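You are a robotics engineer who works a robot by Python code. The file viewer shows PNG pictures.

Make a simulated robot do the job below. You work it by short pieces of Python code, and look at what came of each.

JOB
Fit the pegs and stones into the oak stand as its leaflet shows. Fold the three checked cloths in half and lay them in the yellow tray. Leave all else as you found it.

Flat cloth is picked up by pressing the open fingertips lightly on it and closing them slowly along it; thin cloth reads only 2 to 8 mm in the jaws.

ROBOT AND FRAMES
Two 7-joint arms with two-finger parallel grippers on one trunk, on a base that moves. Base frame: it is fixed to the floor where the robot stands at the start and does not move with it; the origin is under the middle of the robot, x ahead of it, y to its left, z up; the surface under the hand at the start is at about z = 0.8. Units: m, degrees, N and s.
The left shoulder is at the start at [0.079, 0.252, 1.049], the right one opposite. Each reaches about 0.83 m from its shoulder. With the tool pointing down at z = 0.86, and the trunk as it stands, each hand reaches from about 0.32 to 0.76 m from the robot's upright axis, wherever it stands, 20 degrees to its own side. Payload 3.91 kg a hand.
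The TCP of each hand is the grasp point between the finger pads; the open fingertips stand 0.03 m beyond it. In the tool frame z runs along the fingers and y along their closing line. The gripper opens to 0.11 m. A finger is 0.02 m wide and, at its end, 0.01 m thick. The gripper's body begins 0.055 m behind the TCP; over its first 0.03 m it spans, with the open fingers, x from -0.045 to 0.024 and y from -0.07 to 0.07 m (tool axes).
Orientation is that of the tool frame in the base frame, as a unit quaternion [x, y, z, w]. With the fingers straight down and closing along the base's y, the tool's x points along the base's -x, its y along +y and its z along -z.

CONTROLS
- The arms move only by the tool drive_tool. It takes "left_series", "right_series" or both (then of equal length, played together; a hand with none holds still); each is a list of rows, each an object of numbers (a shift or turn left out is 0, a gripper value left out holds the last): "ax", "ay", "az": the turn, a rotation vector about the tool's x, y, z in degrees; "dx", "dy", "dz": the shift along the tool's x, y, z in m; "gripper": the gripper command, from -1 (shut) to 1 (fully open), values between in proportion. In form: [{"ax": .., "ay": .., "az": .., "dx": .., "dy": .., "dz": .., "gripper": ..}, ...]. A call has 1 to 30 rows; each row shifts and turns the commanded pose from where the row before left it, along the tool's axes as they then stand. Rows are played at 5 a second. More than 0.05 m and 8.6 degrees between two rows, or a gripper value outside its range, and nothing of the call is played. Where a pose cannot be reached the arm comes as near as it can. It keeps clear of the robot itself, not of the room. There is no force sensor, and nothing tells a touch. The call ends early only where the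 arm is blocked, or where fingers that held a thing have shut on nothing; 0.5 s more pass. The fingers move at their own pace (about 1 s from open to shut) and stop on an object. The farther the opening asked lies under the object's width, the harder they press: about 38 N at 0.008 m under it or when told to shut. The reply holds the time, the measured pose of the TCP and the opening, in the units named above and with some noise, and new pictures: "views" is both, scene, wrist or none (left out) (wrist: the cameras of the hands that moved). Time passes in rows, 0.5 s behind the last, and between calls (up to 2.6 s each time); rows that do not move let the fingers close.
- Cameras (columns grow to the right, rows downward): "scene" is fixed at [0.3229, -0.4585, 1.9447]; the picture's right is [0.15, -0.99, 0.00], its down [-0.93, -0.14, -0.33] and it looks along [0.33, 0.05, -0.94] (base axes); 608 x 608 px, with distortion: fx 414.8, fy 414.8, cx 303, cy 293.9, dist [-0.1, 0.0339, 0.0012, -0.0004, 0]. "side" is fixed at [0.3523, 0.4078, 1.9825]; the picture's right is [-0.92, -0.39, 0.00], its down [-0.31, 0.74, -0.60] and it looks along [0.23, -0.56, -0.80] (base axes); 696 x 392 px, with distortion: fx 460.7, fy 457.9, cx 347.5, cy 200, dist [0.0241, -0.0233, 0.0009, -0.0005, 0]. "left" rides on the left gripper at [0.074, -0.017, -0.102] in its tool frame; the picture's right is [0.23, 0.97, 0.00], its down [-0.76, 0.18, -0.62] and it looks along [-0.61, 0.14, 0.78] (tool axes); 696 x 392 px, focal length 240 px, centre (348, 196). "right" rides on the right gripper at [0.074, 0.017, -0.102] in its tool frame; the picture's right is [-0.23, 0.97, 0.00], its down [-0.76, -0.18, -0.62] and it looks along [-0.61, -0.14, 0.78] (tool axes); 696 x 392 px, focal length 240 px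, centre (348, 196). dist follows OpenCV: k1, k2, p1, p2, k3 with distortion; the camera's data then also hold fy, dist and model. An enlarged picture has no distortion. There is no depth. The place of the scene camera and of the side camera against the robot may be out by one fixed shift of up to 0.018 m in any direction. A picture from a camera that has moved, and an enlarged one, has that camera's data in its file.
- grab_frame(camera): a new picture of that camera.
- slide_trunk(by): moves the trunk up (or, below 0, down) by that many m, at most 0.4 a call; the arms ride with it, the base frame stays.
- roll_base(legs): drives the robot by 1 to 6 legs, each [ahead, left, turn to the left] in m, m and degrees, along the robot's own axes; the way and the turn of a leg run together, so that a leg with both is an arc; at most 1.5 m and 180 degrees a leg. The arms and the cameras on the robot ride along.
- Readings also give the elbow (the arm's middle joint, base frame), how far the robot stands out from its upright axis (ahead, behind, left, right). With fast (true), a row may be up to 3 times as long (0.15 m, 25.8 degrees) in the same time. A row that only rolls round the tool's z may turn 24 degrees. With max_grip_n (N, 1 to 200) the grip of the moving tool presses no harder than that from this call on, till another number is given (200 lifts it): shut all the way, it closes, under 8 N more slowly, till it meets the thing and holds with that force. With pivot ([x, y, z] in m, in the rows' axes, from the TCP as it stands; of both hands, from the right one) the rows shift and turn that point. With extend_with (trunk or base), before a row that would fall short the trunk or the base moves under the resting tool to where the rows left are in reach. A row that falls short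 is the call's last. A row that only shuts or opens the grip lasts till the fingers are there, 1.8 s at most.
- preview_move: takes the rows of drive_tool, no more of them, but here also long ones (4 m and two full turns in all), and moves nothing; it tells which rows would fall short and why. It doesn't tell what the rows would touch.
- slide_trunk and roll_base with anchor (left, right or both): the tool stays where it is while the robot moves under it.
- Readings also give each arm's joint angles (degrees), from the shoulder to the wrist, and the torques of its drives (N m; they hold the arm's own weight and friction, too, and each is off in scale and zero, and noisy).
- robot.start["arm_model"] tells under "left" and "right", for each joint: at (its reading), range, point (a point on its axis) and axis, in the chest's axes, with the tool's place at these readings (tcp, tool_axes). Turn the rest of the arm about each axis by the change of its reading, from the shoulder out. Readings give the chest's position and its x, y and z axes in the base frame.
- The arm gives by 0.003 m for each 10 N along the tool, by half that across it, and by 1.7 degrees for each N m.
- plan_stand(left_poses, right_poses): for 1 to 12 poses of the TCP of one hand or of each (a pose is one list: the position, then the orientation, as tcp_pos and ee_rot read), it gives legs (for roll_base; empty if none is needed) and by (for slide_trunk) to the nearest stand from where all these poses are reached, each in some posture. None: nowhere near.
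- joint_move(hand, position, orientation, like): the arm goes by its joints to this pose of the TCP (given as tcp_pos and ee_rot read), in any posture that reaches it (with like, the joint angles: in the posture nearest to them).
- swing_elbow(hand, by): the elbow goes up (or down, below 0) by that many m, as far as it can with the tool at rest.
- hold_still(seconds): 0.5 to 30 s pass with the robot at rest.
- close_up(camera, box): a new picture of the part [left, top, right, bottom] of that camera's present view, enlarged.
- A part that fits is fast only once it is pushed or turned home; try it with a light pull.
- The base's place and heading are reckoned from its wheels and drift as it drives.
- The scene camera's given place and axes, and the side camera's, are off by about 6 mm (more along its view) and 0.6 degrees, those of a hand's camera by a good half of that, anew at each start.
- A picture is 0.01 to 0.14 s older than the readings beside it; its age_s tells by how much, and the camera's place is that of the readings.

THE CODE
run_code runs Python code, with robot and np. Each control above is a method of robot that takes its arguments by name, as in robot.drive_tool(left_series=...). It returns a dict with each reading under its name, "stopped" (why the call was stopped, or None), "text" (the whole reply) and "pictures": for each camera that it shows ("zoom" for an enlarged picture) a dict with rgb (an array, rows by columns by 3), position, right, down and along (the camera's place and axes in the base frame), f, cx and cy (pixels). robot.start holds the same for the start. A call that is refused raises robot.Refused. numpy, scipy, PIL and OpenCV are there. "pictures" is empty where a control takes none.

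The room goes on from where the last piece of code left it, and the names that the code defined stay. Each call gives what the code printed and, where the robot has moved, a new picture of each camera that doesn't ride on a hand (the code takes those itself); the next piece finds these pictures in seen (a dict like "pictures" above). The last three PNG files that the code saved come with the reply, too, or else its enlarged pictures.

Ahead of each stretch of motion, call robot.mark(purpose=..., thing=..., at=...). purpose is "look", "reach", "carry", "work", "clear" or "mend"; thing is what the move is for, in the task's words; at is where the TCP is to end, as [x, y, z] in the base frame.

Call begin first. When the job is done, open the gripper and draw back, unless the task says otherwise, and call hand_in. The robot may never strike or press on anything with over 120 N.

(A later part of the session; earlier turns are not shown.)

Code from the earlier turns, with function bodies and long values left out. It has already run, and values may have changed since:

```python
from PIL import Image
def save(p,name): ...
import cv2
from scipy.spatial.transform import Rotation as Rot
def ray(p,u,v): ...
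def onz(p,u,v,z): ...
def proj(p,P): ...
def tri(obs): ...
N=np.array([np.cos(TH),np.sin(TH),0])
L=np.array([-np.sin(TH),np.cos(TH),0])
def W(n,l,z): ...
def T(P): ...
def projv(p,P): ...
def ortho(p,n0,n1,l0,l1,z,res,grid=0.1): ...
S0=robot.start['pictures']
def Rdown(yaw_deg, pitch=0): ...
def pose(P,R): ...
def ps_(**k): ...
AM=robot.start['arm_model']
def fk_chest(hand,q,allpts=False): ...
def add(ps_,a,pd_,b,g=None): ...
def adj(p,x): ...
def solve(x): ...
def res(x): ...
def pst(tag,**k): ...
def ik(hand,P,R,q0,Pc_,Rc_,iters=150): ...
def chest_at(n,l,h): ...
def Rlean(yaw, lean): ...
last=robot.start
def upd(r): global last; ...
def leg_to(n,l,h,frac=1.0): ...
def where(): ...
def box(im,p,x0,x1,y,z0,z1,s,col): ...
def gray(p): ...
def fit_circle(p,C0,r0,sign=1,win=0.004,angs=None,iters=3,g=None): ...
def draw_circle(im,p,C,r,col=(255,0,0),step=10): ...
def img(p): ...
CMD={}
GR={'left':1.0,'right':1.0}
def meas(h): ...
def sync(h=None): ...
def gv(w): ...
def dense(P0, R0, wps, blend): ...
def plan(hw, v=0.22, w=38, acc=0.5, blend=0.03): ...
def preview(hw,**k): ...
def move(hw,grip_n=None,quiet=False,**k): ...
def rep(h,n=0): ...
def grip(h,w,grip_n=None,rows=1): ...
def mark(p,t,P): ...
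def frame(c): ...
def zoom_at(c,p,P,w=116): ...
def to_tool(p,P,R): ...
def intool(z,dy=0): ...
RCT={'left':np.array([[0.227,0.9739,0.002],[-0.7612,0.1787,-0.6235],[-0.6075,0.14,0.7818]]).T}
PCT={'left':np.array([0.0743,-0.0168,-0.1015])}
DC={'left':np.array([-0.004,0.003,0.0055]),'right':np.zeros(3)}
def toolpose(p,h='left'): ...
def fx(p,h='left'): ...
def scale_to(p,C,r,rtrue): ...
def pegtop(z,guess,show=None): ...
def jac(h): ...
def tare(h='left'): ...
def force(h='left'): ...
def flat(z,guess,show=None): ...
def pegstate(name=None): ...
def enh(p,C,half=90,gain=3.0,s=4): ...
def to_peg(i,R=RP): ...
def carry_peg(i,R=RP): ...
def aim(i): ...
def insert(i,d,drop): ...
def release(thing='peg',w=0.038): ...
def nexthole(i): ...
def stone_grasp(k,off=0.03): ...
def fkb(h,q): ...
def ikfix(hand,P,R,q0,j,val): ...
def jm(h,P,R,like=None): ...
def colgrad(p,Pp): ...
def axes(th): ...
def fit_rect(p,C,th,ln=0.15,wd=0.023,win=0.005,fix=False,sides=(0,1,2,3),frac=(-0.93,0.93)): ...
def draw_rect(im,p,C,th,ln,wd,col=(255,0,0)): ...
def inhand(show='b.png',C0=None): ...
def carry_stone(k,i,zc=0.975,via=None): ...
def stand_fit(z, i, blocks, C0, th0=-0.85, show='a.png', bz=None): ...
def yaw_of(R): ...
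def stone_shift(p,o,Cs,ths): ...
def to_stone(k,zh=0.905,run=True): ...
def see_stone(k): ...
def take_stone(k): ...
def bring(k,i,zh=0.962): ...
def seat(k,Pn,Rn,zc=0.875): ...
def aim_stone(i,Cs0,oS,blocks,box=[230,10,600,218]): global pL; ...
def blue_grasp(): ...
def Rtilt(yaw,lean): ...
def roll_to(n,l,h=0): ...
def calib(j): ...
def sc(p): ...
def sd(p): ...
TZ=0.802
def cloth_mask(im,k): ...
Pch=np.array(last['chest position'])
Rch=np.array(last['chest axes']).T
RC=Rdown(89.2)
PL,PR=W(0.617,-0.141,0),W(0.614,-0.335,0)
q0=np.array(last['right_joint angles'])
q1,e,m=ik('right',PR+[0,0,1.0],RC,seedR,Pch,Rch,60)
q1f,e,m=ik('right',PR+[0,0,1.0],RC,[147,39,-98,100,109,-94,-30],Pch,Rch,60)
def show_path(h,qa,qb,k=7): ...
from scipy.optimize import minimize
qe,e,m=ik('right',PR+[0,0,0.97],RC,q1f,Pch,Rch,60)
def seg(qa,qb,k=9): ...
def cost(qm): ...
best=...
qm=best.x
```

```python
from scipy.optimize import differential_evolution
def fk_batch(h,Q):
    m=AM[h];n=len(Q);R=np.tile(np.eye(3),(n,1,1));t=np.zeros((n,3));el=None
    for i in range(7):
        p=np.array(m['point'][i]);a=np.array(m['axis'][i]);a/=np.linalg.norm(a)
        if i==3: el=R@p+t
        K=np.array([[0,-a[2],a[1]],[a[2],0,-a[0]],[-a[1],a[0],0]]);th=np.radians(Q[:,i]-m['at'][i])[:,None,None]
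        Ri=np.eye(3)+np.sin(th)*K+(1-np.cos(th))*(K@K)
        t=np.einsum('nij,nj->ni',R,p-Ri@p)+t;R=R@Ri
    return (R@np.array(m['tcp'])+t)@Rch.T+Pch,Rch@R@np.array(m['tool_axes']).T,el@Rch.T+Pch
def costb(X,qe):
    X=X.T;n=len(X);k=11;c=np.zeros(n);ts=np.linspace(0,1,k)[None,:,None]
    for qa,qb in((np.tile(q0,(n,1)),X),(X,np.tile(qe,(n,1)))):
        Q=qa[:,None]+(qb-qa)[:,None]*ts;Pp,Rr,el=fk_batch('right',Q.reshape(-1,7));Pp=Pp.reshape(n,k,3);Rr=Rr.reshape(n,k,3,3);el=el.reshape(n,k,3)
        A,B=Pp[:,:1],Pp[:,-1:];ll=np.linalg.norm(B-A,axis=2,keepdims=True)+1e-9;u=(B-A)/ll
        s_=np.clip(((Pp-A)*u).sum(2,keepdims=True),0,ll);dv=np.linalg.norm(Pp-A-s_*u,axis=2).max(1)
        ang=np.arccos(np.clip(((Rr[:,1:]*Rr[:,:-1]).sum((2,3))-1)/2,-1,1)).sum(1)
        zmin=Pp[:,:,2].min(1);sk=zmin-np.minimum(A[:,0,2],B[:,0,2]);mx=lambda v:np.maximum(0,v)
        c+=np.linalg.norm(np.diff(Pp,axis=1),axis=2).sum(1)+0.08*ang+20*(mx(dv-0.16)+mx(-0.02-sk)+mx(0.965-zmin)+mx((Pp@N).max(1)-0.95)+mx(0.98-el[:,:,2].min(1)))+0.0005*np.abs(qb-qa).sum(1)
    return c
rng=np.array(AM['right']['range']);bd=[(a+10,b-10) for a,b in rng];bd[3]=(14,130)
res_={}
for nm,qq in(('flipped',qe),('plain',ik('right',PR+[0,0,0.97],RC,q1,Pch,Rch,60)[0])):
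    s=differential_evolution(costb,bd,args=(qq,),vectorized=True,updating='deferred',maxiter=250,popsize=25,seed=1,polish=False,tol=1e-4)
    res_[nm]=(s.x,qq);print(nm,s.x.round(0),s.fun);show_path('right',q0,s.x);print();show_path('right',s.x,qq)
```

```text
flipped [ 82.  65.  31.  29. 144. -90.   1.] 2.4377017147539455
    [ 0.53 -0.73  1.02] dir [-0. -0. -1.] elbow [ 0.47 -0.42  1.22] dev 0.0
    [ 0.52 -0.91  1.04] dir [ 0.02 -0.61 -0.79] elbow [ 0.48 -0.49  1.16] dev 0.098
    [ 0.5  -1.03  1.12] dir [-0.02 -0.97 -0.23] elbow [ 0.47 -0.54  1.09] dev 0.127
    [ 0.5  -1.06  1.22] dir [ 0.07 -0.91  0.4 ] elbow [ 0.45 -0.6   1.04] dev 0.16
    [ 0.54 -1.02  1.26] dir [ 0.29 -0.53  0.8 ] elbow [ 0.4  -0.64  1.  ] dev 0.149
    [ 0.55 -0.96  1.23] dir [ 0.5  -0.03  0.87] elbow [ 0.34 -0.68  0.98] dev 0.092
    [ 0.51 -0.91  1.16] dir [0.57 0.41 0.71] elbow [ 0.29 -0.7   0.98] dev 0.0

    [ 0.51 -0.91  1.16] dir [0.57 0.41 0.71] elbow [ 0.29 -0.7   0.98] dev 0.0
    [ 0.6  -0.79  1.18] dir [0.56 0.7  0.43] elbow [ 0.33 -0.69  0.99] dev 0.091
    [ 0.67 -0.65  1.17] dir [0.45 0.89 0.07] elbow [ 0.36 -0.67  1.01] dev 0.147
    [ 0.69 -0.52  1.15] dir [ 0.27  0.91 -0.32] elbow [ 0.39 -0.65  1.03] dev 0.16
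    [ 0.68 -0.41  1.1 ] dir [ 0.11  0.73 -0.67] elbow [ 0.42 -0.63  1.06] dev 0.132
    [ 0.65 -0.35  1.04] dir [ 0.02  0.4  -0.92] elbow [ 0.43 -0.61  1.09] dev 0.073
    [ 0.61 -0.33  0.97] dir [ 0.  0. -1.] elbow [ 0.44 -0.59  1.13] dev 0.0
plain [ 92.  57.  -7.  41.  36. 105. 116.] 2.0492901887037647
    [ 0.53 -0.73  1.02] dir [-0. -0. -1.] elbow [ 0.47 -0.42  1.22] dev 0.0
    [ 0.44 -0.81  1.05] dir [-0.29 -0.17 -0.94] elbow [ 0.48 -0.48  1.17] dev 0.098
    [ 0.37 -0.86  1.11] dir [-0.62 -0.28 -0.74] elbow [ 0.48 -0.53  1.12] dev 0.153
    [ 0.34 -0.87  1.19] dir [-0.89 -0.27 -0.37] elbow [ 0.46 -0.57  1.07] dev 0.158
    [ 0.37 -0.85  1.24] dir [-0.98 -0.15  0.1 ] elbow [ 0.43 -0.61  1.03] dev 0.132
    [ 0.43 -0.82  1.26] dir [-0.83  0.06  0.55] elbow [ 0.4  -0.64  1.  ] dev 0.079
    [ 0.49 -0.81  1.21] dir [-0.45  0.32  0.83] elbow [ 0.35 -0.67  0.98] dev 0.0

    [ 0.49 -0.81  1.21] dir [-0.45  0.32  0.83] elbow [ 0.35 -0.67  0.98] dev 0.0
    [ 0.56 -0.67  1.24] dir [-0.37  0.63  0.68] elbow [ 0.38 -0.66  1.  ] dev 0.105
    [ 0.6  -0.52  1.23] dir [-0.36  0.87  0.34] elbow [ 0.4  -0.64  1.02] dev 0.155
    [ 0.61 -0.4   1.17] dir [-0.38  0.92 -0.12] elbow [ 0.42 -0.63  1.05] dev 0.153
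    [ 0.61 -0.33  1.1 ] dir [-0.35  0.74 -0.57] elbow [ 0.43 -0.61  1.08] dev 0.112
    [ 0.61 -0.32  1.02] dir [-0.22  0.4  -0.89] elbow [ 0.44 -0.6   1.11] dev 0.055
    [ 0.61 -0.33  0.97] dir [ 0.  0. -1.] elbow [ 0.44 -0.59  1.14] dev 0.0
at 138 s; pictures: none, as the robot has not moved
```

```python
bd2=[(85,150),(-10,70),(-60,90),(12,70),(-120,80),(-105,20),(-120,120)]
s=differential_evolution(costb,bd2,args=(qe,),vectorized=True,updating='deferred',maxiter=300,popsize=25,seed=2,polish=False,tol=1e-4)
print(s.x.round(0),s.fun);show_path('right',q0,s.x);print();show_path('right',s.x,qe);qm2=s.x
```

```text
[ 85.  70.  53.  48.  80. -97. -27.] 3.035723566470898
    [ 0.53 -0.73  1.02] dir [-0. -0. -1.] elbow [ 0.47 -0.42  1.22] dev 0.0
    [ 0.47 -0.91  1.01] dir [-0.14 -0.56 -0.82] elbow [ 0.48 -0.49  1.16] dev 0.11
    [ 0.4  -1.03  1.07] dir [-0.27 -0.92 -0.3 ] elbow [ 0.47 -0.55  1.09] dev 0.139
    [ 0.38 -1.09  1.17] dir [-0.13 -0.94  0.33] elbow [ 0.43 -0.61  1.04] dev 0.16
    [ 0.41 -1.07  1.24] dir [ 0.3  -0.65  0.7 ] elbow [ 0.38 -0.66  1.01] dev 0.151
    [ 0.46 -1.01  1.24] dir [ 0.78 -0.22  0.58] elbow [ 0.32 -0.69  0.99] dev 0.094
    [ 0.46 -0.95  1.17] dir [0.98 0.2  0.07] elbow [ 0.26 -0.71  1.01] dev 0.0

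    [ 0.46 -0.95  1.17] dir [0.98 0.2  0.07] elbow [ 0.26 -0.71  1.01] dev 0.0
    [ 0.56 -0.86  1.18] dir [ 0.92  0.36 -0.12] elbow [ 0.3  -0.7   1.01] dev 0.088
    [ 0.64 -0.73  1.19] dir [ 0.8   0.5  -0.33] elbow [ 0.34 -0.68  1.02] dev 0.156
    [ 0.69 -0.59  1.18] dir [ 0.62  0.56 -0.55] elbow [ 0.38 -0.66  1.04] dev 0.185
    [ 0.7  -0.46  1.13] dir [ 0.41  0.5  -0.76] elbow [ 0.41 -0.64  1.06] dev 0.164
    [ 0.67 -0.37  1.06] dir [ 0.2   0.3  -0.93] elbow [ 0.43 -0.61  1.09] dev 0.096
    [ 0.61 -0.33  0.97] dir [ 0.  0. -1.] elbow [ 0.44 -0.59  1.13] dev 0.0
at 138 s; pictures: none, as the robot has not moved
```

```python
qm=res_['flipped'][0];Pm,Rm,_=fkb('right',qm)
mark('reach','green checked cloth',PR+[0,0,0.97])
try:
    jm('right',Pm,Rm,qm)
    jm('right',PR+[0,0,0.97],RC,qe)
except robot.Refused as ex: print('refused',ex)
where()
pr1=frame('right');save(pr1,'a.png')
```

```text
refused it found no way there; nothing moved
t 138.5 base [ 0.1063 -0.1441] -0.5 chest z 1.0592
  left [0.4599 0.2941 0.9796] open 0.0378 q [127.1, 90.4, -70.0, 124.7, -75.7, 109.7, -117.2] elbow [0.2139 0.4445 1.0599]
  right [ 0.5265 -0.727   1.0201] open 0.11 q [154.6, -0.1, 97.7, 86.4, 57.7, 85.3, 97.1] elbow [ 0.4662 -0.4243  1.2188]
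at 138 s; pictures: scene, side, a.png
```

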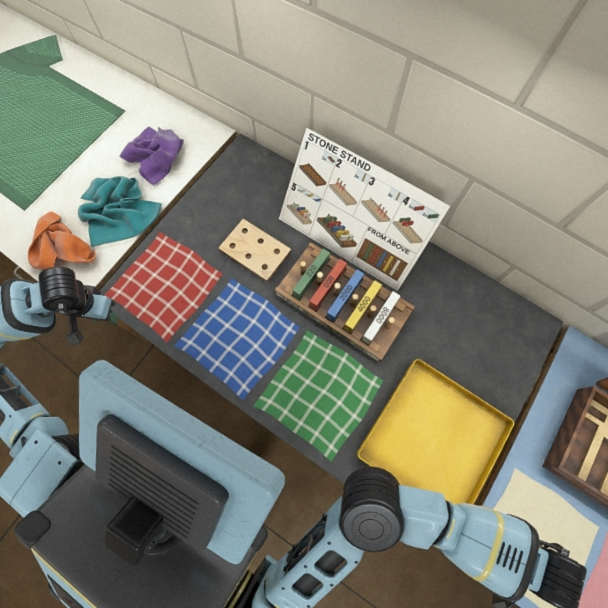

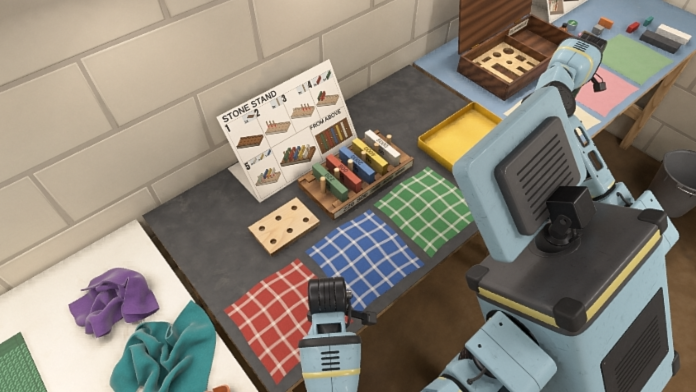

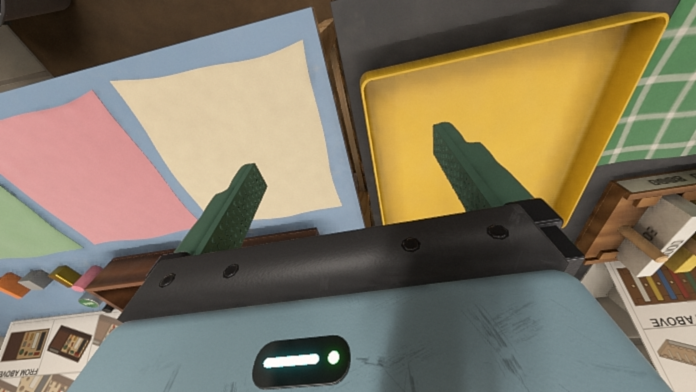

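```python
def Rcl(h,tilt=7,lean=0,yaw=-0.8):
    s_=1 if h=='left' else -1
    return Rot.from_euler('z',yaw,degrees=True).as_matrix()@Rot.from_rotvec(-L*np.radians(lean)).as_matrix()@Rot.from_rotvec(-s_*N*np.radians(tilt)).as_matrix()@Rdown(90*s_)
print(T(Rcl('left')[:,2]),T(Rcl('right')[:,2]))
PRh=W(0.614,-0.36,0.97)
qe,e,m=ik('right',PRh,Rcl('right'),[140,28,-97,95,-75,90,-22],Pch,Rch,60);print(qe.round(0),e,m)
mark('reach','green checked cloth',PRh)
done=False
try: jm('right',PRh,Rcl('right'),qe);done=True
except robot.Refused as ex: print('refused',ex)
if not done:
    def costc(X,qe):
        c=costb(X,qe);X=X.T;n=len(X);ts=np.linspace(0,1,15)[None,:,None]
        for qa,qb in((np.tile(q0,(n,1)),X),(X,np.tile(qe,(n,1)))):
            Q=qa[:,None]+(qb-qa)[:,None]*ts
            ins=np.cos(np.radians(Q[:,:,6]-np.where(Q[:,:,5]>0,180,0)))
            c+=((np.maximum(0,ins-0.3))*np.maximum(0,np.abs(Q[:,:,5])-55)).max(1)*0.3
        return c
    for sd_ in(1,2):
        s=differential_evolution(costc,bd,args=(qe,),vectorized=True,updating='deferred',maxiter=250,popsize=25,seed=sd_,polish=False,tol=1e-4)
        print(s.x.round(0),s.fun)
    qm=s.x;show_path('right',q0,qm);print();show_path('right',qm,qe)
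```

```text
[-0.0017 -0.1219 -0.9925] [ 0.0017  0.1219 -0.9925]
[138.  47. -91. 103. -74.  92. -33.] 3.480812133433458e-16 23.22866526677582
refused it found no way there; nothing moved
[135. -13.  41.  42. -39. 105.  30.] 2.0950875740706794
[ 92.  57.  -2.  49.  40. 105.  29.] 1.9822167037629304
    [ 0.53 -0.73  1.02] dir [-0. -0. -1.] elbow [ 0.47 -0.42  1.22] dev 0.0
    [ 0.44 -0.81  1.04] dir [-0.27 -0.15 -0.95] elbow [ 0.48 -0.48  1.17] dev 0.098
    [ 0.36 -0.86  1.1 ] dir [-0.59 -0.24 -0.77] elbow [ 0.48 -0.53  1.12] dev 0.153
    [ 0.32 -0.86  1.17] dir [-0.86 -0.24 -0.45] elbow [ 0.46 -0.57  1.07] dev 0.156
    [ 0.33 -0.85  1.23] dir [-0.99 -0.14 -0.03] elbow [ 0.43 -0.61  1.03] dev 0.125
    [ 0.38 -0.82  1.26] dir [-0.91  0.05  0.41] elbow [ 0.39 -0.64  1.  ] dev 0.072
    [ 0.45 -0.8   1.24] dir [-0.62  0.28  0.73] elbow [ 0.35 -0.67  0.98] dev 0.0

    [ 0.45 -0.8   1.24] dir [-0.62  0.28  0.73] elbow [ 0.35 -0.67  0.98] dev 0.0
    [ 0.52 -0.67  1.27] dir [-0.5   0.59  0.63] elbow [ 0.37 -0.66  1.  ] dev 0.103
    [ 0.56 -0.53  1.25] dir [-0.43  0.84  0.33] elbow [ 0.39 -0.65  1.02] dev 0.154
    [ 0.58 -0.42  1.19] dir [-0.39  0.92 -0.09] elbow [ 0.4  -0.64  1.04] dev 0.154
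    [ 0.59 -0.36  1.11] dir [-0.32  0.79 -0.53] elbow [ 0.41 -0.63  1.06] dev 0.116
    [ 0.6  -0.34  1.03] dir [-0.19  0.49 -0.85] elbow [ 0.42 -0.63  1.09] dev 0.058
    [ 0.61 -0.36  0.97] dir [ 0.    0.12 -0.99] elbow [ 0.42 -0.62  1.11] dev 0.0
at 138 s; pictures: scene, side
```

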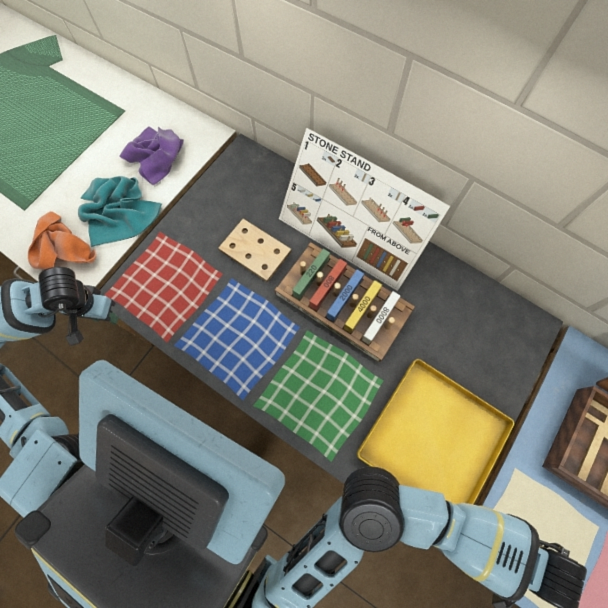

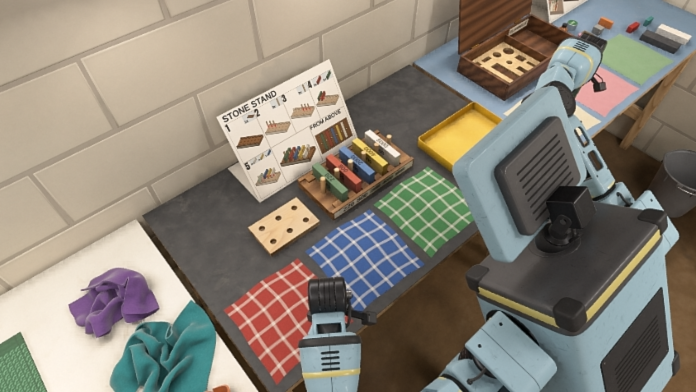

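```python
qm=np.array([92,57,-2,49,38,100,29.]);Pm,Rm,_=fkb('right',qm)
try:
    jm('right',Pm,Rm,qm)
    jm('right',PRh,Rcl('right'),qe)
except robot.Refused as ex: print('refused',ex)
where()
pr1=frame('right');save(pr1,'a.png')
```

```text
refused it found no way there; nothing moved
t 138.5 base [ 0.1063 -0.1441] -0.5 chest z 1.0592
  left [0.4599 0.2941 0.9796] open 0.0378 q [127.1, 90.4, -70.0, 124.7, -75.7, 109.7, -117.2] elbow [0.2139 0.4445 1.0599]
  right [ 0.5265 -0.727   1.0201] open 0.11 q [154.6, -0.1, 97.7, 86.4, 57.7, 85.3, 97.1] elbow [ 0.4662 -0.4243  1.2188]
at 138 s; pictures: scene, side, a.png
```

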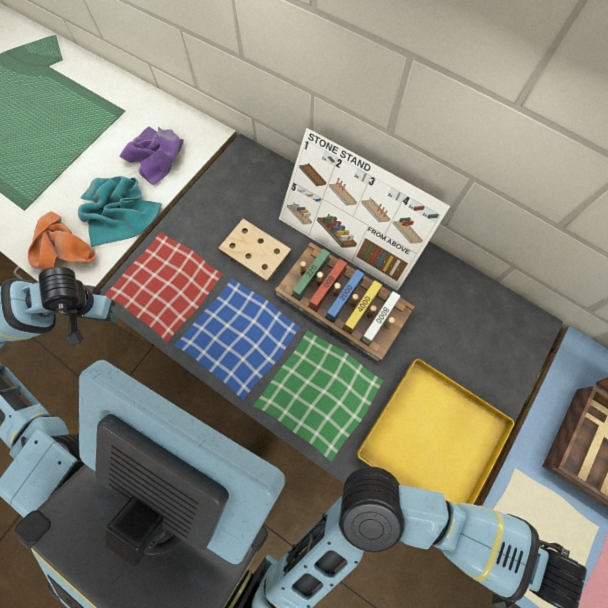

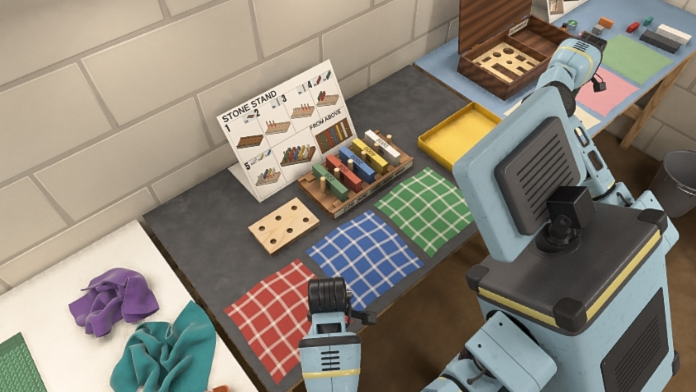

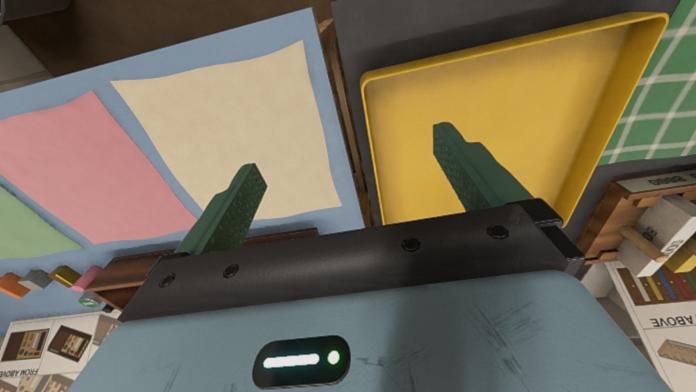

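```python
ok=False
for f_ in(0.75,0.55,0.35,0.15):
    q_=q0+f_*(qm-q0);Pm,Rm,_=fkb('right',q_)
    try: jm('right',Pm,Rm,q_);ok=True;print('went',f_);break
    except robot.Refused as ex: print(f_,'refused',ex)
where()
```

```text
0.75 refused it found no way there; nothing moved
stopped None
right 0 t 141.1 at [ 0.3207 -0.8668  1.1972] err mm [-0.1  0.2  0.2] deg [ 0.07 -0.02  0.02] open 0.11 chest z 1.0596 
    q [157.1, 16.8, 92.3, 65.9, -17.8, 83.1, 97.8] tau [13.17, -5.15, -6.54, -1.71, -0.78, -0.01, 0.03]
went 0.55
t 141.1 base [ 0.106  -0.1439] -0.5 chest z 1.0596
  left [0.4598 0.2942 0.9795] open 0.0378 q [127.0, 90.4, -70.1, 124.7, -75.8, 109.6, -117.3] elbow [0.2141 0.4444 1.061 ]
  right [ 0.3207 -0.8668  1.1972] open 0.11 q [157.1, 16.8, 92.3, 65.9, -17.8, 83.1, 97.8] elbow [ 0.4368 -0.5197  1.2209]
at 141 s; pictures: scene, side
```

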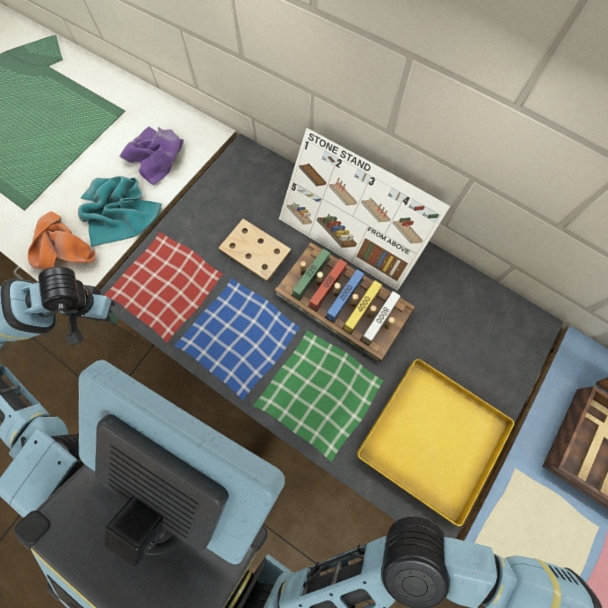

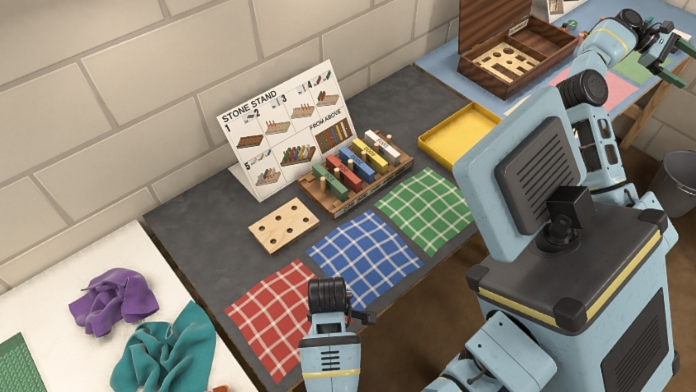

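```python
Pch=np.array(last['chest position']);Rch=np.array(last['chest axes']).T
q0=np.array(last['right_joint angles'])
done=False
try: jm('right',PRh,Rcl('right'),qe);done=True
except robot.Refused as ex: print('refused',ex)
if not done:
    bd3=[(130,155),(10,110),(-105,-75),(14,90),(-150,150),(-100,100),(-150,150)]
    cands=[]
    for sd_ in(1,2,3):
        s=differential_evolution(costc,bd3,args=(qe,),vectorized=True,updating='deferred',maxiter=200,popsize=25,seed=sd_,polish=False,tol=1e-4)
        print(s.x.round(0),s.fun);cands.append((s.fun,s.x))
    qm=min(cands,key=lambda c:c[0])[1];show_path('right',q0,qm);print();show_path('right',qm,qe)
```

```text
stopped None
right 0 t 149.6 at [ 0.6135 -0.3599  0.9701] err mm [-0.5  0.1  0.1] deg [ 0.06 -0.11 -0.04] open 0.11 chest z 1.0589 
    q [139.7, 47.1, -93.1, 102.9, -73.0, 90.5, -33.4] tau [16.78, -0.67, 6.8, 0.94, -0.01, -0.04, 0.04]
at 150 s; pictures: scene, side
```

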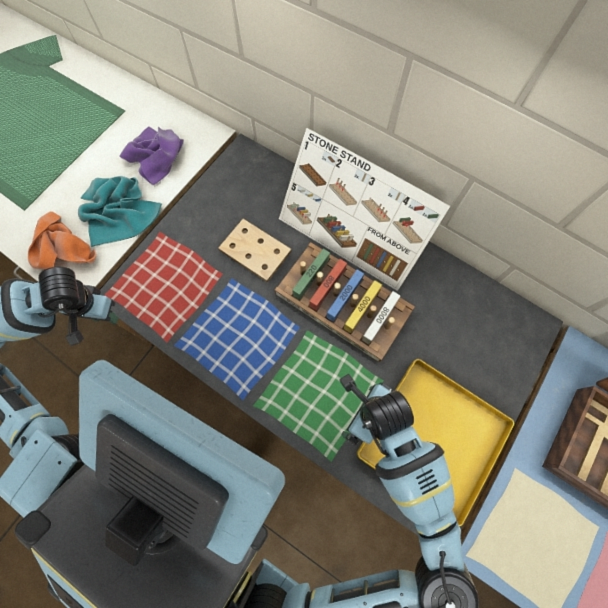

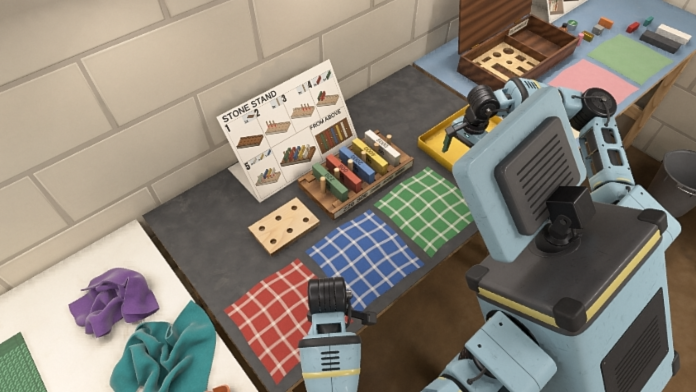

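```python
pr1=frame('right');zr1=robot.close_up(camera='right',box=[200,90,520,270])['pictures']['zoom'];save(zr1,'a.png')
Pr,Rr=meas('right');cR=to_tool(pr1,Pr,Rr);print({k:cR[k] for k in('position','right','down','along')})
s=robot.start;cR0=to_tool(S0['right'],np.array(s['right_tcp_pos']),Rot.from_quat(s['right_ee_rot']).as_matrix())
RCT['right']=np.array([(cR[k]+cR0[k])/2 for k in('right','down','along')]).T;PCT['right']=(cR['position']+cR0['position'])/2
r=robot.close_up(camera='scene',box=[325,365,425,465]);zsr=r['pictures']['zoom'];im=img(zsr)
for x in(0.074,0.09,0.11):
    for z in(-0.102,-0.13):
        u,v=proj(sc(zsr),Pr+Rr@np.array([x,0.017,z]));cv2.drawMarker(im,(int(u),int(v)),(255,0,0) if z>-0.11 else(0,255,255),cv2.MARKER_CROSS,9,1)
Image.fromarray(im).save('b.png')
def tipP(h,n,l,z,R): return W(n,l,z)-0.03*R[:,2]
def both(nL,lL,nR,lR,z,lean=0,w=None,vm=None,tilt=7,zR=None):
    RL,RR=Rcl('left',tilt,lean),Rcl('right',tilt,lean);ex=(vm,) if vm else()
    return {'left':(tipP('left',nL,lL,z,RL),RL,w)+ex,'right':(tipP('right',nR,lR,z if zR is None else zR,RR),RR,w)+ex}
def seq(*ws): return {h:[w[h] for w in ws] for h in('left','right')}
sync('left')
preview(seq(both(0.617,-0.125,0.614,-0.351,0.93,w=0.05),both(0.617,-0.132,0.614,-0.344,0.85),both(0.617,-0.132,0.614,-0.344,0.80)),blend=0.05)
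```

```text
{'position': array([ 0.0739,  0.017 , -0.1011]), 'right': array([-0.2263,  0.9741, -0.0004]), 'down': array([-0.761 , -0.177 , -0.6241]), 'along': array([-0.608 , -0.1409,  0.7814])}
16 rows: every row is in reach
at 150 s; pictures: scene, side, a.png, b.png
```

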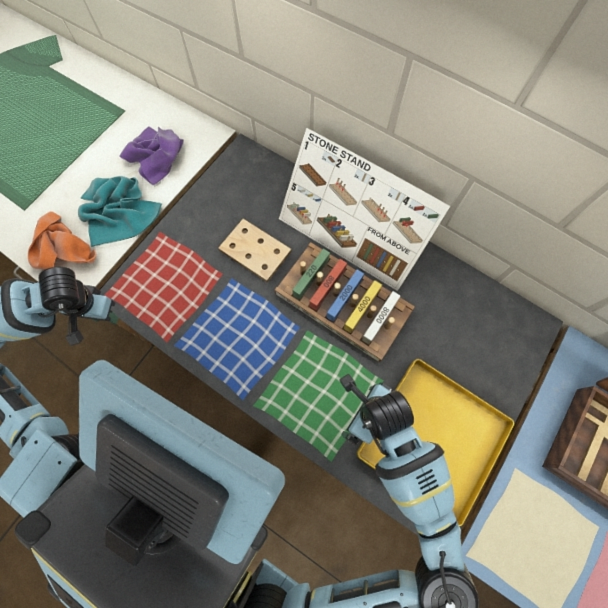

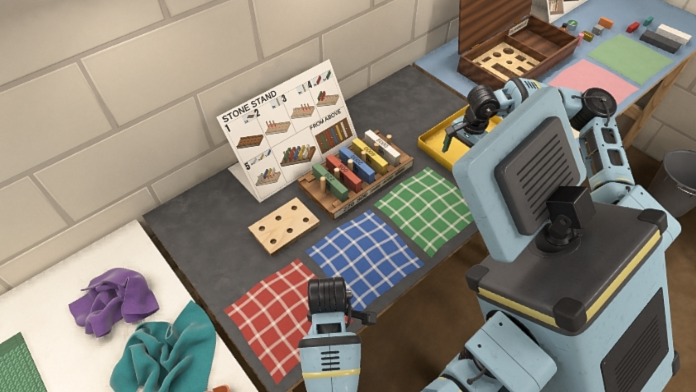

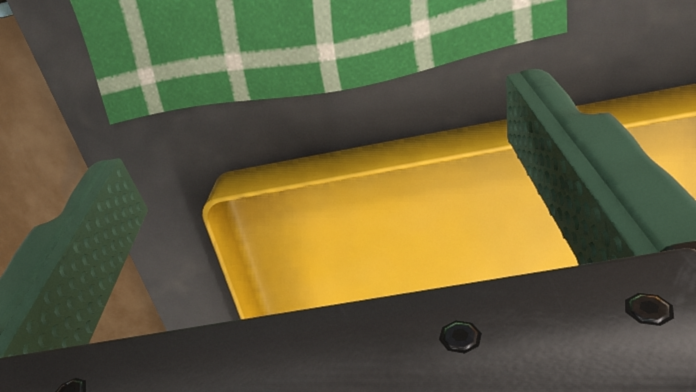

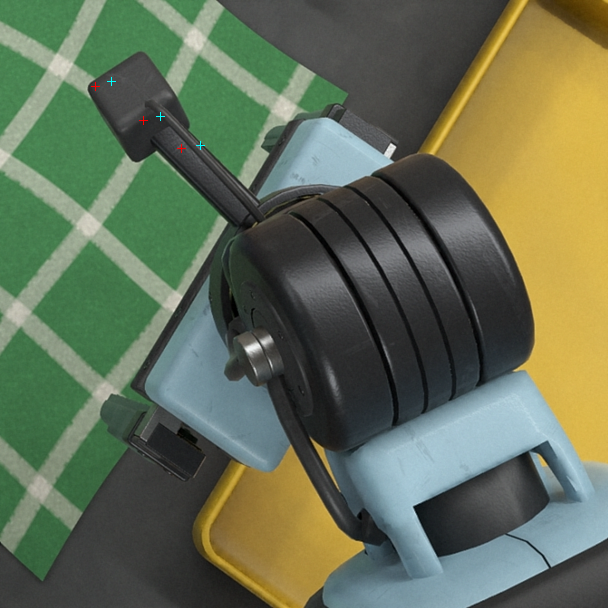

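```python
TILT=8
def both(nL,lL,nR,lR,z,lean=0,w=None,vm=None,zR=None):
    RL,RR=Rcl('left',TILT,lean),Rcl('right',TILT,lean);ex=(vm,) if vm else()
    return {'left':(tipP('left',nL,lL,z,RL),RL,w)+ex,'right':(tipP('right',nR,lR,z if zR is None else zR,RR),RR,w)+ex}
mark('reach','green checked cloth',W(0.617,-0.128,0.83))
move(seq(both(0.617,-0.115,0.614,-0.351,0.92,w=0.05),both(0.617,-0.132,0.614,-0.344,0.845,vm=0.15)),blend=0.05)
pl,pr=frame('left'),frame('right');Image.fromarray(np.vstack([img(pl),img(pr)])).save('a.png')
zr2=robot.close_up(camera='right',box=[200,90,520,270])['pictures']['zoom'];save(zr2,'b.png')
r=robot.close_up(camera='scene',box=[235,300,415,480]);save(r['pictures']['zoom'],'c.png')
```

```text
left 15 t 153.0 at [ 0.6173 -0.1277  0.8751] err mm [0.2 0.2 0.4] deg [-0.04  0.19 -0.14] open 0.0496 chest z 1.0572 
    q [121.5, 18.8, -85.0, 93.7, -89.1, 86.8, -15.5] tau [18.4, 0.62, 7.56, 0.11, -0.01, -0.35, -0.06]
right 15 t 153.0 at [ 0.6137 -0.3475  0.8749] err mm [-0.2  0.6  0.2] deg [-0.09 -0.01  0.12] open 0.0507 chest z 1.0572 
    q [131.6, 47.1, -98.1, 106.2, -80.9, 79.8, -31.9] tau [16.56, 1.09, 7.18, 1.74, 0.1, -0.17, 0.07]
at 153 s; pictures: scene, side, a.png, b.png, c.png
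```

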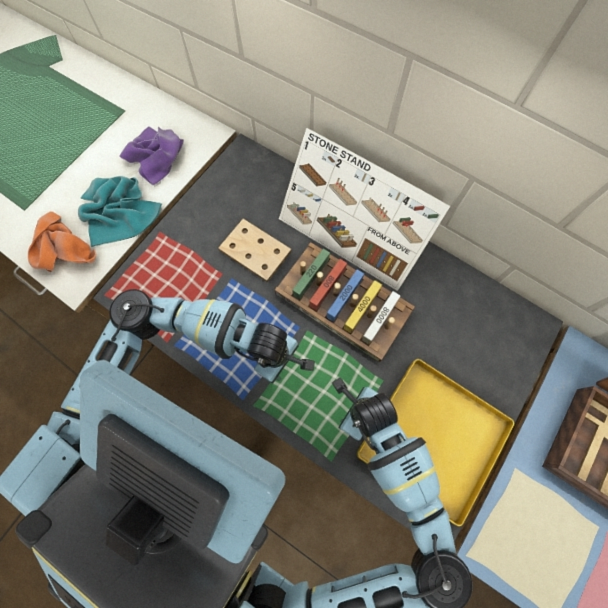

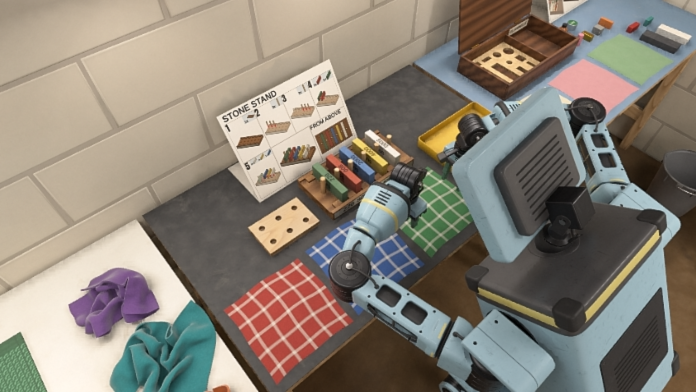

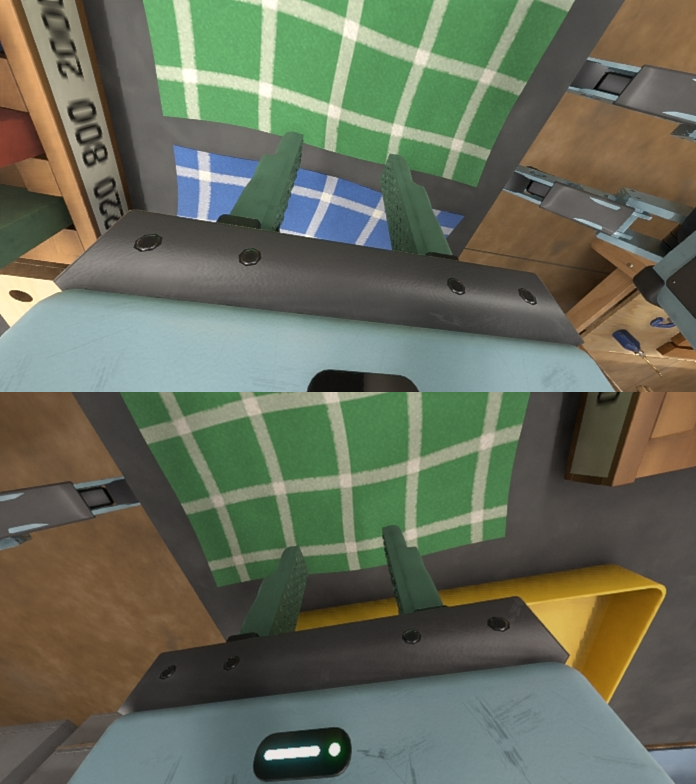

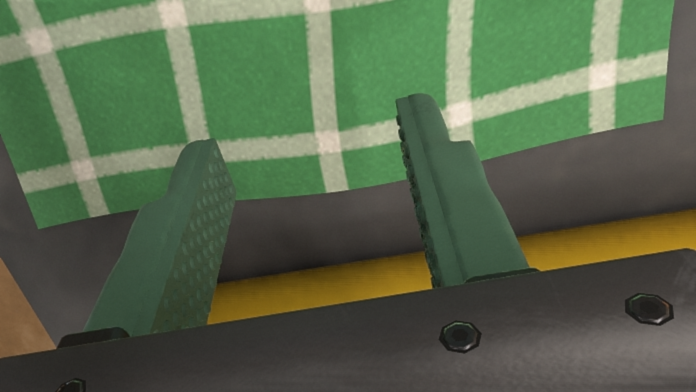

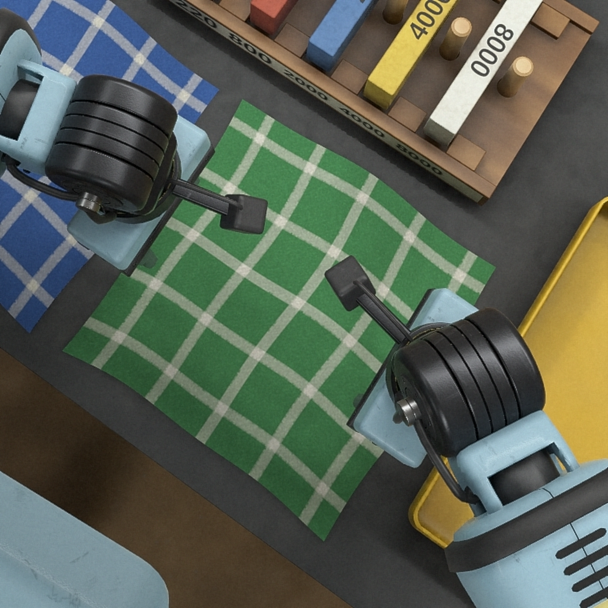

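```python
def intoolR(z,dy=0):
    q=dict(z);q['right'],q['down'],q['along']=RCT['right'].T;q['position']=PCT['right']-np.array([0,dy,0]);return q
cs=[]
for nm,a,b,sg in[('L+x',(215,139),(121,160),-1),('L-x',(235,199),(147,208),-1),('R+x',(396,98),(508,77),1)]:
    P_,e=tri([(intoolR(zr2,sg*0.02535),*a),(intoolR(zr1,sg*0.055),*b)]);print(nm,P_,e);cs.append(P_)
DC['right']=np.array([-(cs[0][0]+cs[1][0])/2,-(cs[0][1]+cs[2][1])/2,0.03-np.mean([c[2] for c in cs])]);print(DC['right'])
def side_corners(p,h,a,b,ln):
    q=fx(p,h);A,B=onz(q,*a,TZ),onz(q,*b,TZ);o=np.array(q['position']);k=ln/np.linalg.norm(A-B)
    A,B=o+(A-o)*k,o+(B-o)*k;print(h,T(A),T(B),'mid',T((A+B)/2));return A,B
side_corners(pl,'left',(162,117),(477,187),np.hypot(0.7405-0.488,0.0035))
side_corners(pr,'right',(505,144),(218,195),np.hypot(0.739-0.487,0.004))
Image.fromarray(np.hstack([ortho(fx(pl),0.46,0.78,-0.25,-0.07,TZ,0.0004,0.02),ortho(fx(pr,'right'),0.46,0.78,-0.41,-0.23,TZ,0.0004,0.02)])).save('a.png')
```

```text
L+x [ 0.0095 -0.0042  0.033 ] [0.0001, 0.0001]
L-x [-0.0111 -0.0056  0.0344] [0.0013, 0.0013]
R+x [ 0.0104 -0.0022  0.0319] [0.0004, 0.0004]
[ 0.0008  0.0032 -0.0031]
left [ 0.746  -0.1192  0.7998] [ 0.4936 -0.111   0.7998] mid [ 0.6198 -0.1151  0.7998]
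right [ 0.736  -0.3774  0.7996] [ 0.4841 -0.369   0.7996] mid [ 0.6101 -0.3732  0.7996]
at 153 s; pictures: a.png
```

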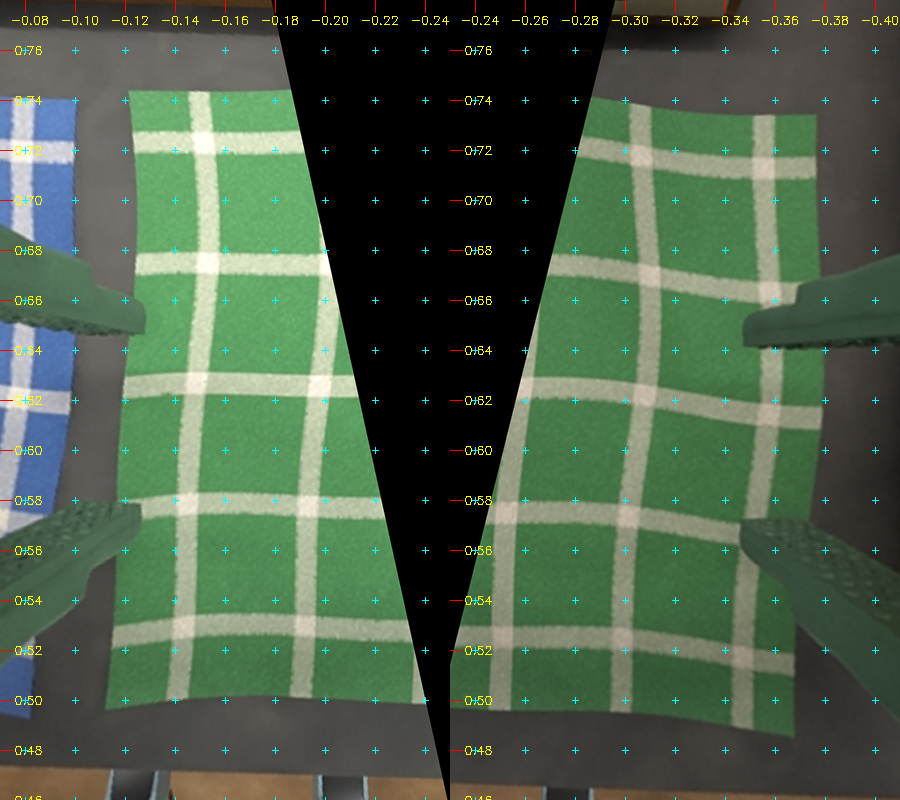

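```python
TILT=4;YAW=-2.2
def both(nL,lL,nR,lR,z,lean=0,w=None,vm=None,zR=None):
    RL,RR=Rcl('left',TILT,lean,YAW),Rcl('right',TILT,lean,YAW);ex=(vm,) if vm else()
    return {'left':(tipP('left',nL,lL,z,RL),RL,w)+ex,'right':(tipP('right',nR,lR,z if zR is None else zR,RR),RR,w)+ex}
G=[0.6215,-0.144,0.6115,-0.354]
tare('left');tare('right')
mark('reach','green checked cloth',W(G[0],G[1],0.829))
move(seq(both(*G,0.815,vm=0.08),both(*G,0.798,vm=0.03)),blend=0.008)
print(force('left'),force('right'))
def pair(name,box=None):
    a=[robot.close_up(camera=h,box=box or[200,70,500,239])['pictures']['zoom'] for h in('left','right')]
    Image.fromarray(np.vstack([img(x) for x in a])).save(name);return a
pair('a.png')
```

```text
left 6 t 154.5 at [ 0.6214 -0.1424  0.8316] err mm [-0.1 -0.5  3.7] deg [ 0.07 -0.35  0.02] open 0.0496 chest z 1.0575 
    q [119.1, 14.0, -89.0, 89.0, -93.1, 86.1, -16.7] tau [15.18, -0.3, 5.12, 0.46, -0.01, -0.11, -0.04]
right 6 t 154.5 at [ 0.6112 -0.3559  0.8297] err mm [-0.2  0.1  1.8] deg [ 0.   -0.01  0.16] open 0.0505 chest z 1.0575 
    q [128.0, 46.3, -101.0, 106.4, -86.9, 78.3, -29.3] tau [15.39, 0.35, 6.23, 1.96, 0.2, -0.04, 0.02]
[-0.9  0.  -6.9] [-0.8  0.2 -2.5]
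at 155 s; pictures: scene, side, a.png
```

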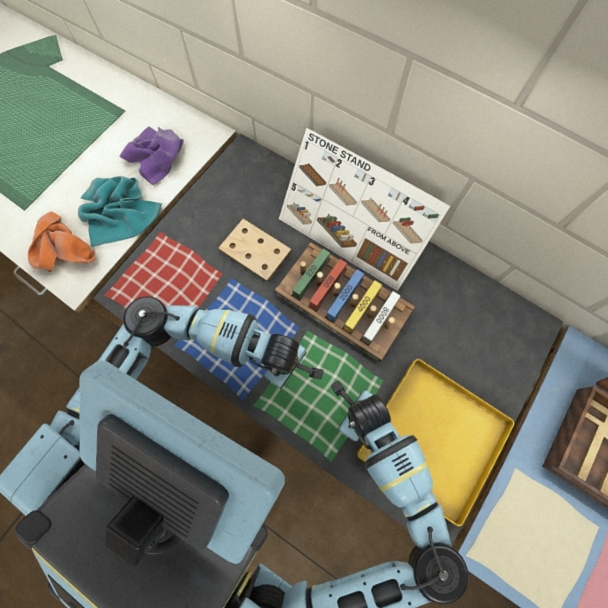

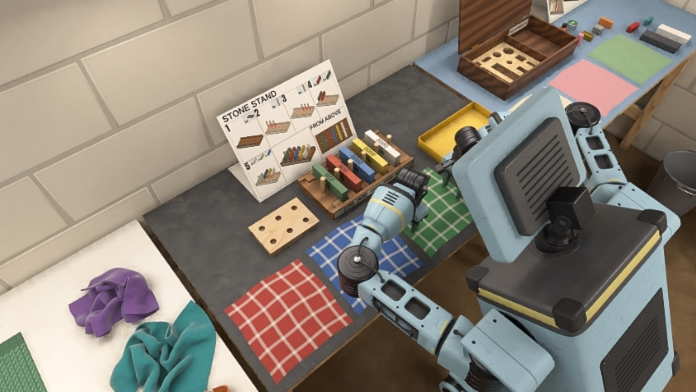

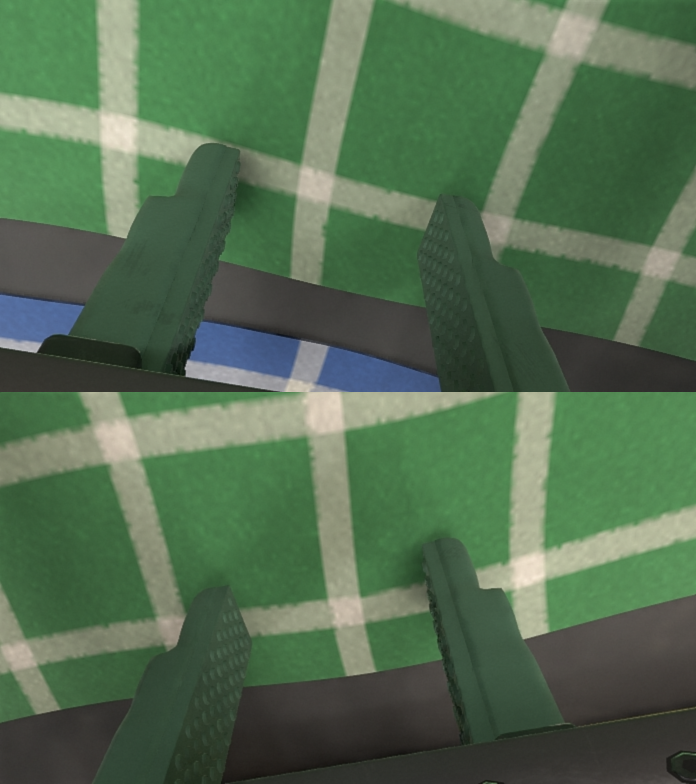

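```python
def pinch(dzL=0,dzR=0,w0=0.05):
    ws=list(np.arange(w0-0.005,0.004,-0.005))+[0.0,0.0]
    kw={}
    for h,dz in(('left',dzL),('right',dzR)):
        rows=[{'gripper':gv(w)} for w in ws]
        if dz:
            d=CMD[h][1].T@np.array([0,0,dz]);rows[0].update(dx=float(d[0]),dy=float(d[1]),dz=float(d[2]));CMD[h]=(CMD[h][0]+[0,0,dz],CMD[h][1])
        kw[h+'_series']=rows;GR[h]=-1.0
    r=upd(robot.drive_tool(**kw));print('stopped',r['stopped']);rep('left');rep('right')
mark('work','green checked cloth',CMD['left'][0])
pinch(0.001,-0.0007)
pair('a.png',[170,40,530,243])
r=robot.close_up(camera='scene',box=[235,300,415,480]);save(r['pictures']['zoom'],'c.png')
```

```text
stopped None
left 0 t 158.9 at [ 0.6217 -0.1425  0.8316] err mm [ 0.1 -0.6  2.7] deg [ 0.05 -0.1  -0.25] open 0.0025 chest z 1.0607 
    q [118.6, 14.0, -89.2, 88.6, -93.2, 85.9, -17.2] tau [16.14, -0.17, 5.8, 0.99, -0.03, -0.26, -0.06]
right 0 t 158.9 at [ 0.6109 -0.3552  0.8295] err mm [-0.5  0.9  2.3] deg [-0.07 -0.32  0.05] open 0.0025 chest z 1.0607 
    q [127.8, 46.2, -101.6, 106.5, -87.3, 77.6, -28.9] tau [15.06, 0.32, 5.75, 2.27, 0.09, -0.11, 0.05]
at 159 s; pictures: scene, side, a.png, c.png
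```

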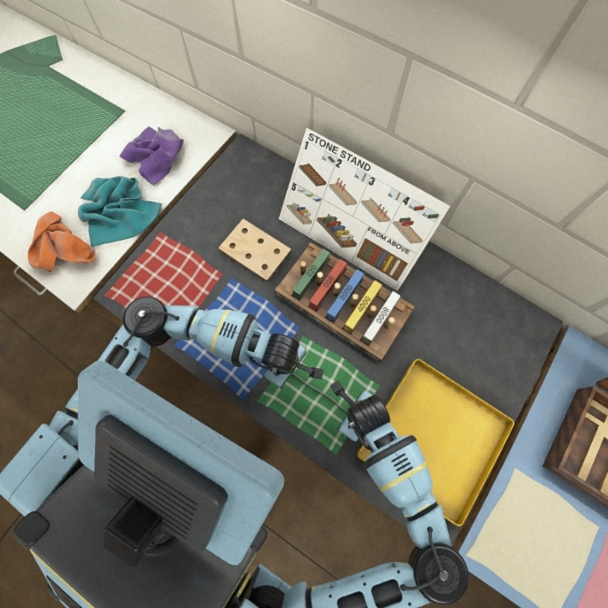

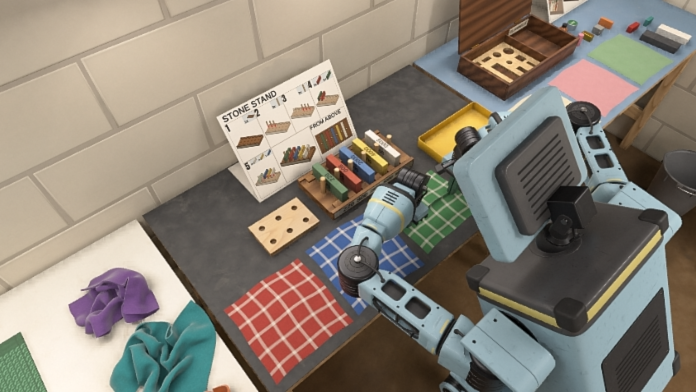

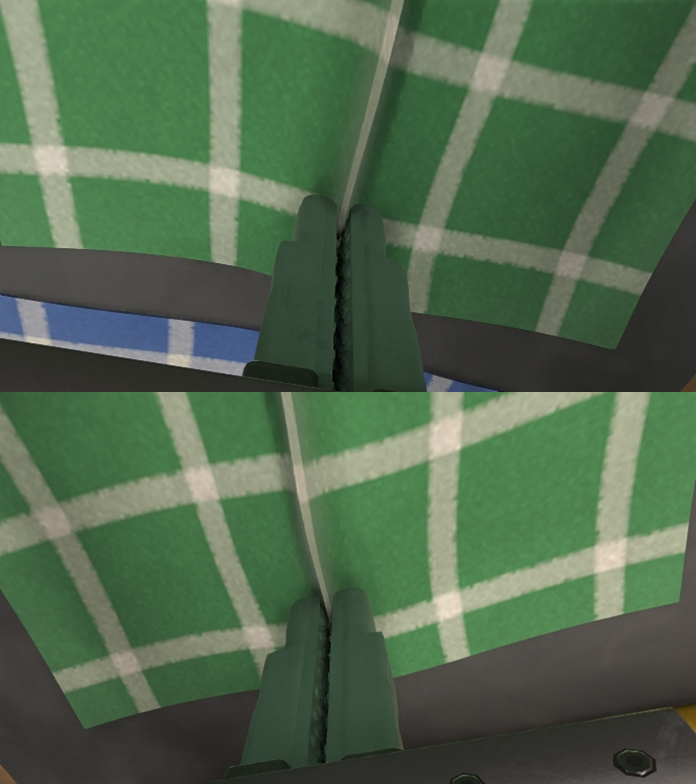

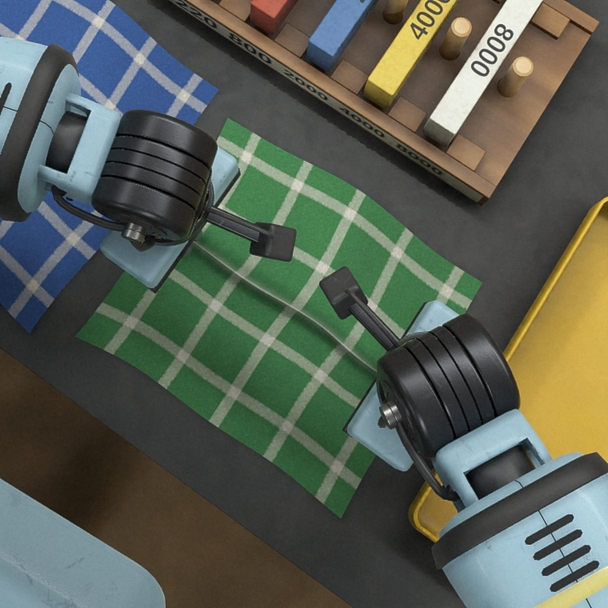

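```python
mark('work','green checked cloth',W(G[0],G[1],1.005))
move(seq(both(*G,0.975,vm=0.12)))
pl,pr=frame('left'),frame('right');Image.fromarray(np.vstack([img(pl),img(pr)])).save('a.png')
r=robot.close_up(camera='scene',box=[235,300,415,480]);save(r['pictures']['zoom'],'b.png')
r=robot.close_up(camera='side',box=[330,120,510,260]);save(r['pictures']['zoom'],'c.png')
```

```text
left 9 t 161.2 at [ 0.6213 -0.1427  1.005 ] err mm [-0.3 -0.8  0.1] deg [-0.17  0.04 -0.09] open 0.0025 chest z 1.0586 
    q [133.3, 11.7, -78.4, 83.0, -80.1, 100.7, -18.0] tau [19.02, 1.8, 6.95, 0.11, -0.01, 0.11, -0.03]
right 9 t 161.2 at [ 0.6111 -0.3554  1.0048] err mm [-0.3  0.7 -0.1] deg [0.1  0.05 0.01] open 0.0025 chest z 1.0586 
    q [143.5, 44.3, -92.1, 100.7, -71.1, 95.8, -30.7] tau [16.62, -0.4, 6.62, 0.4, -0.06, -0.05, 0.05]
at 162 s; pictures: scene, side, a.png, b.png, c.png
```

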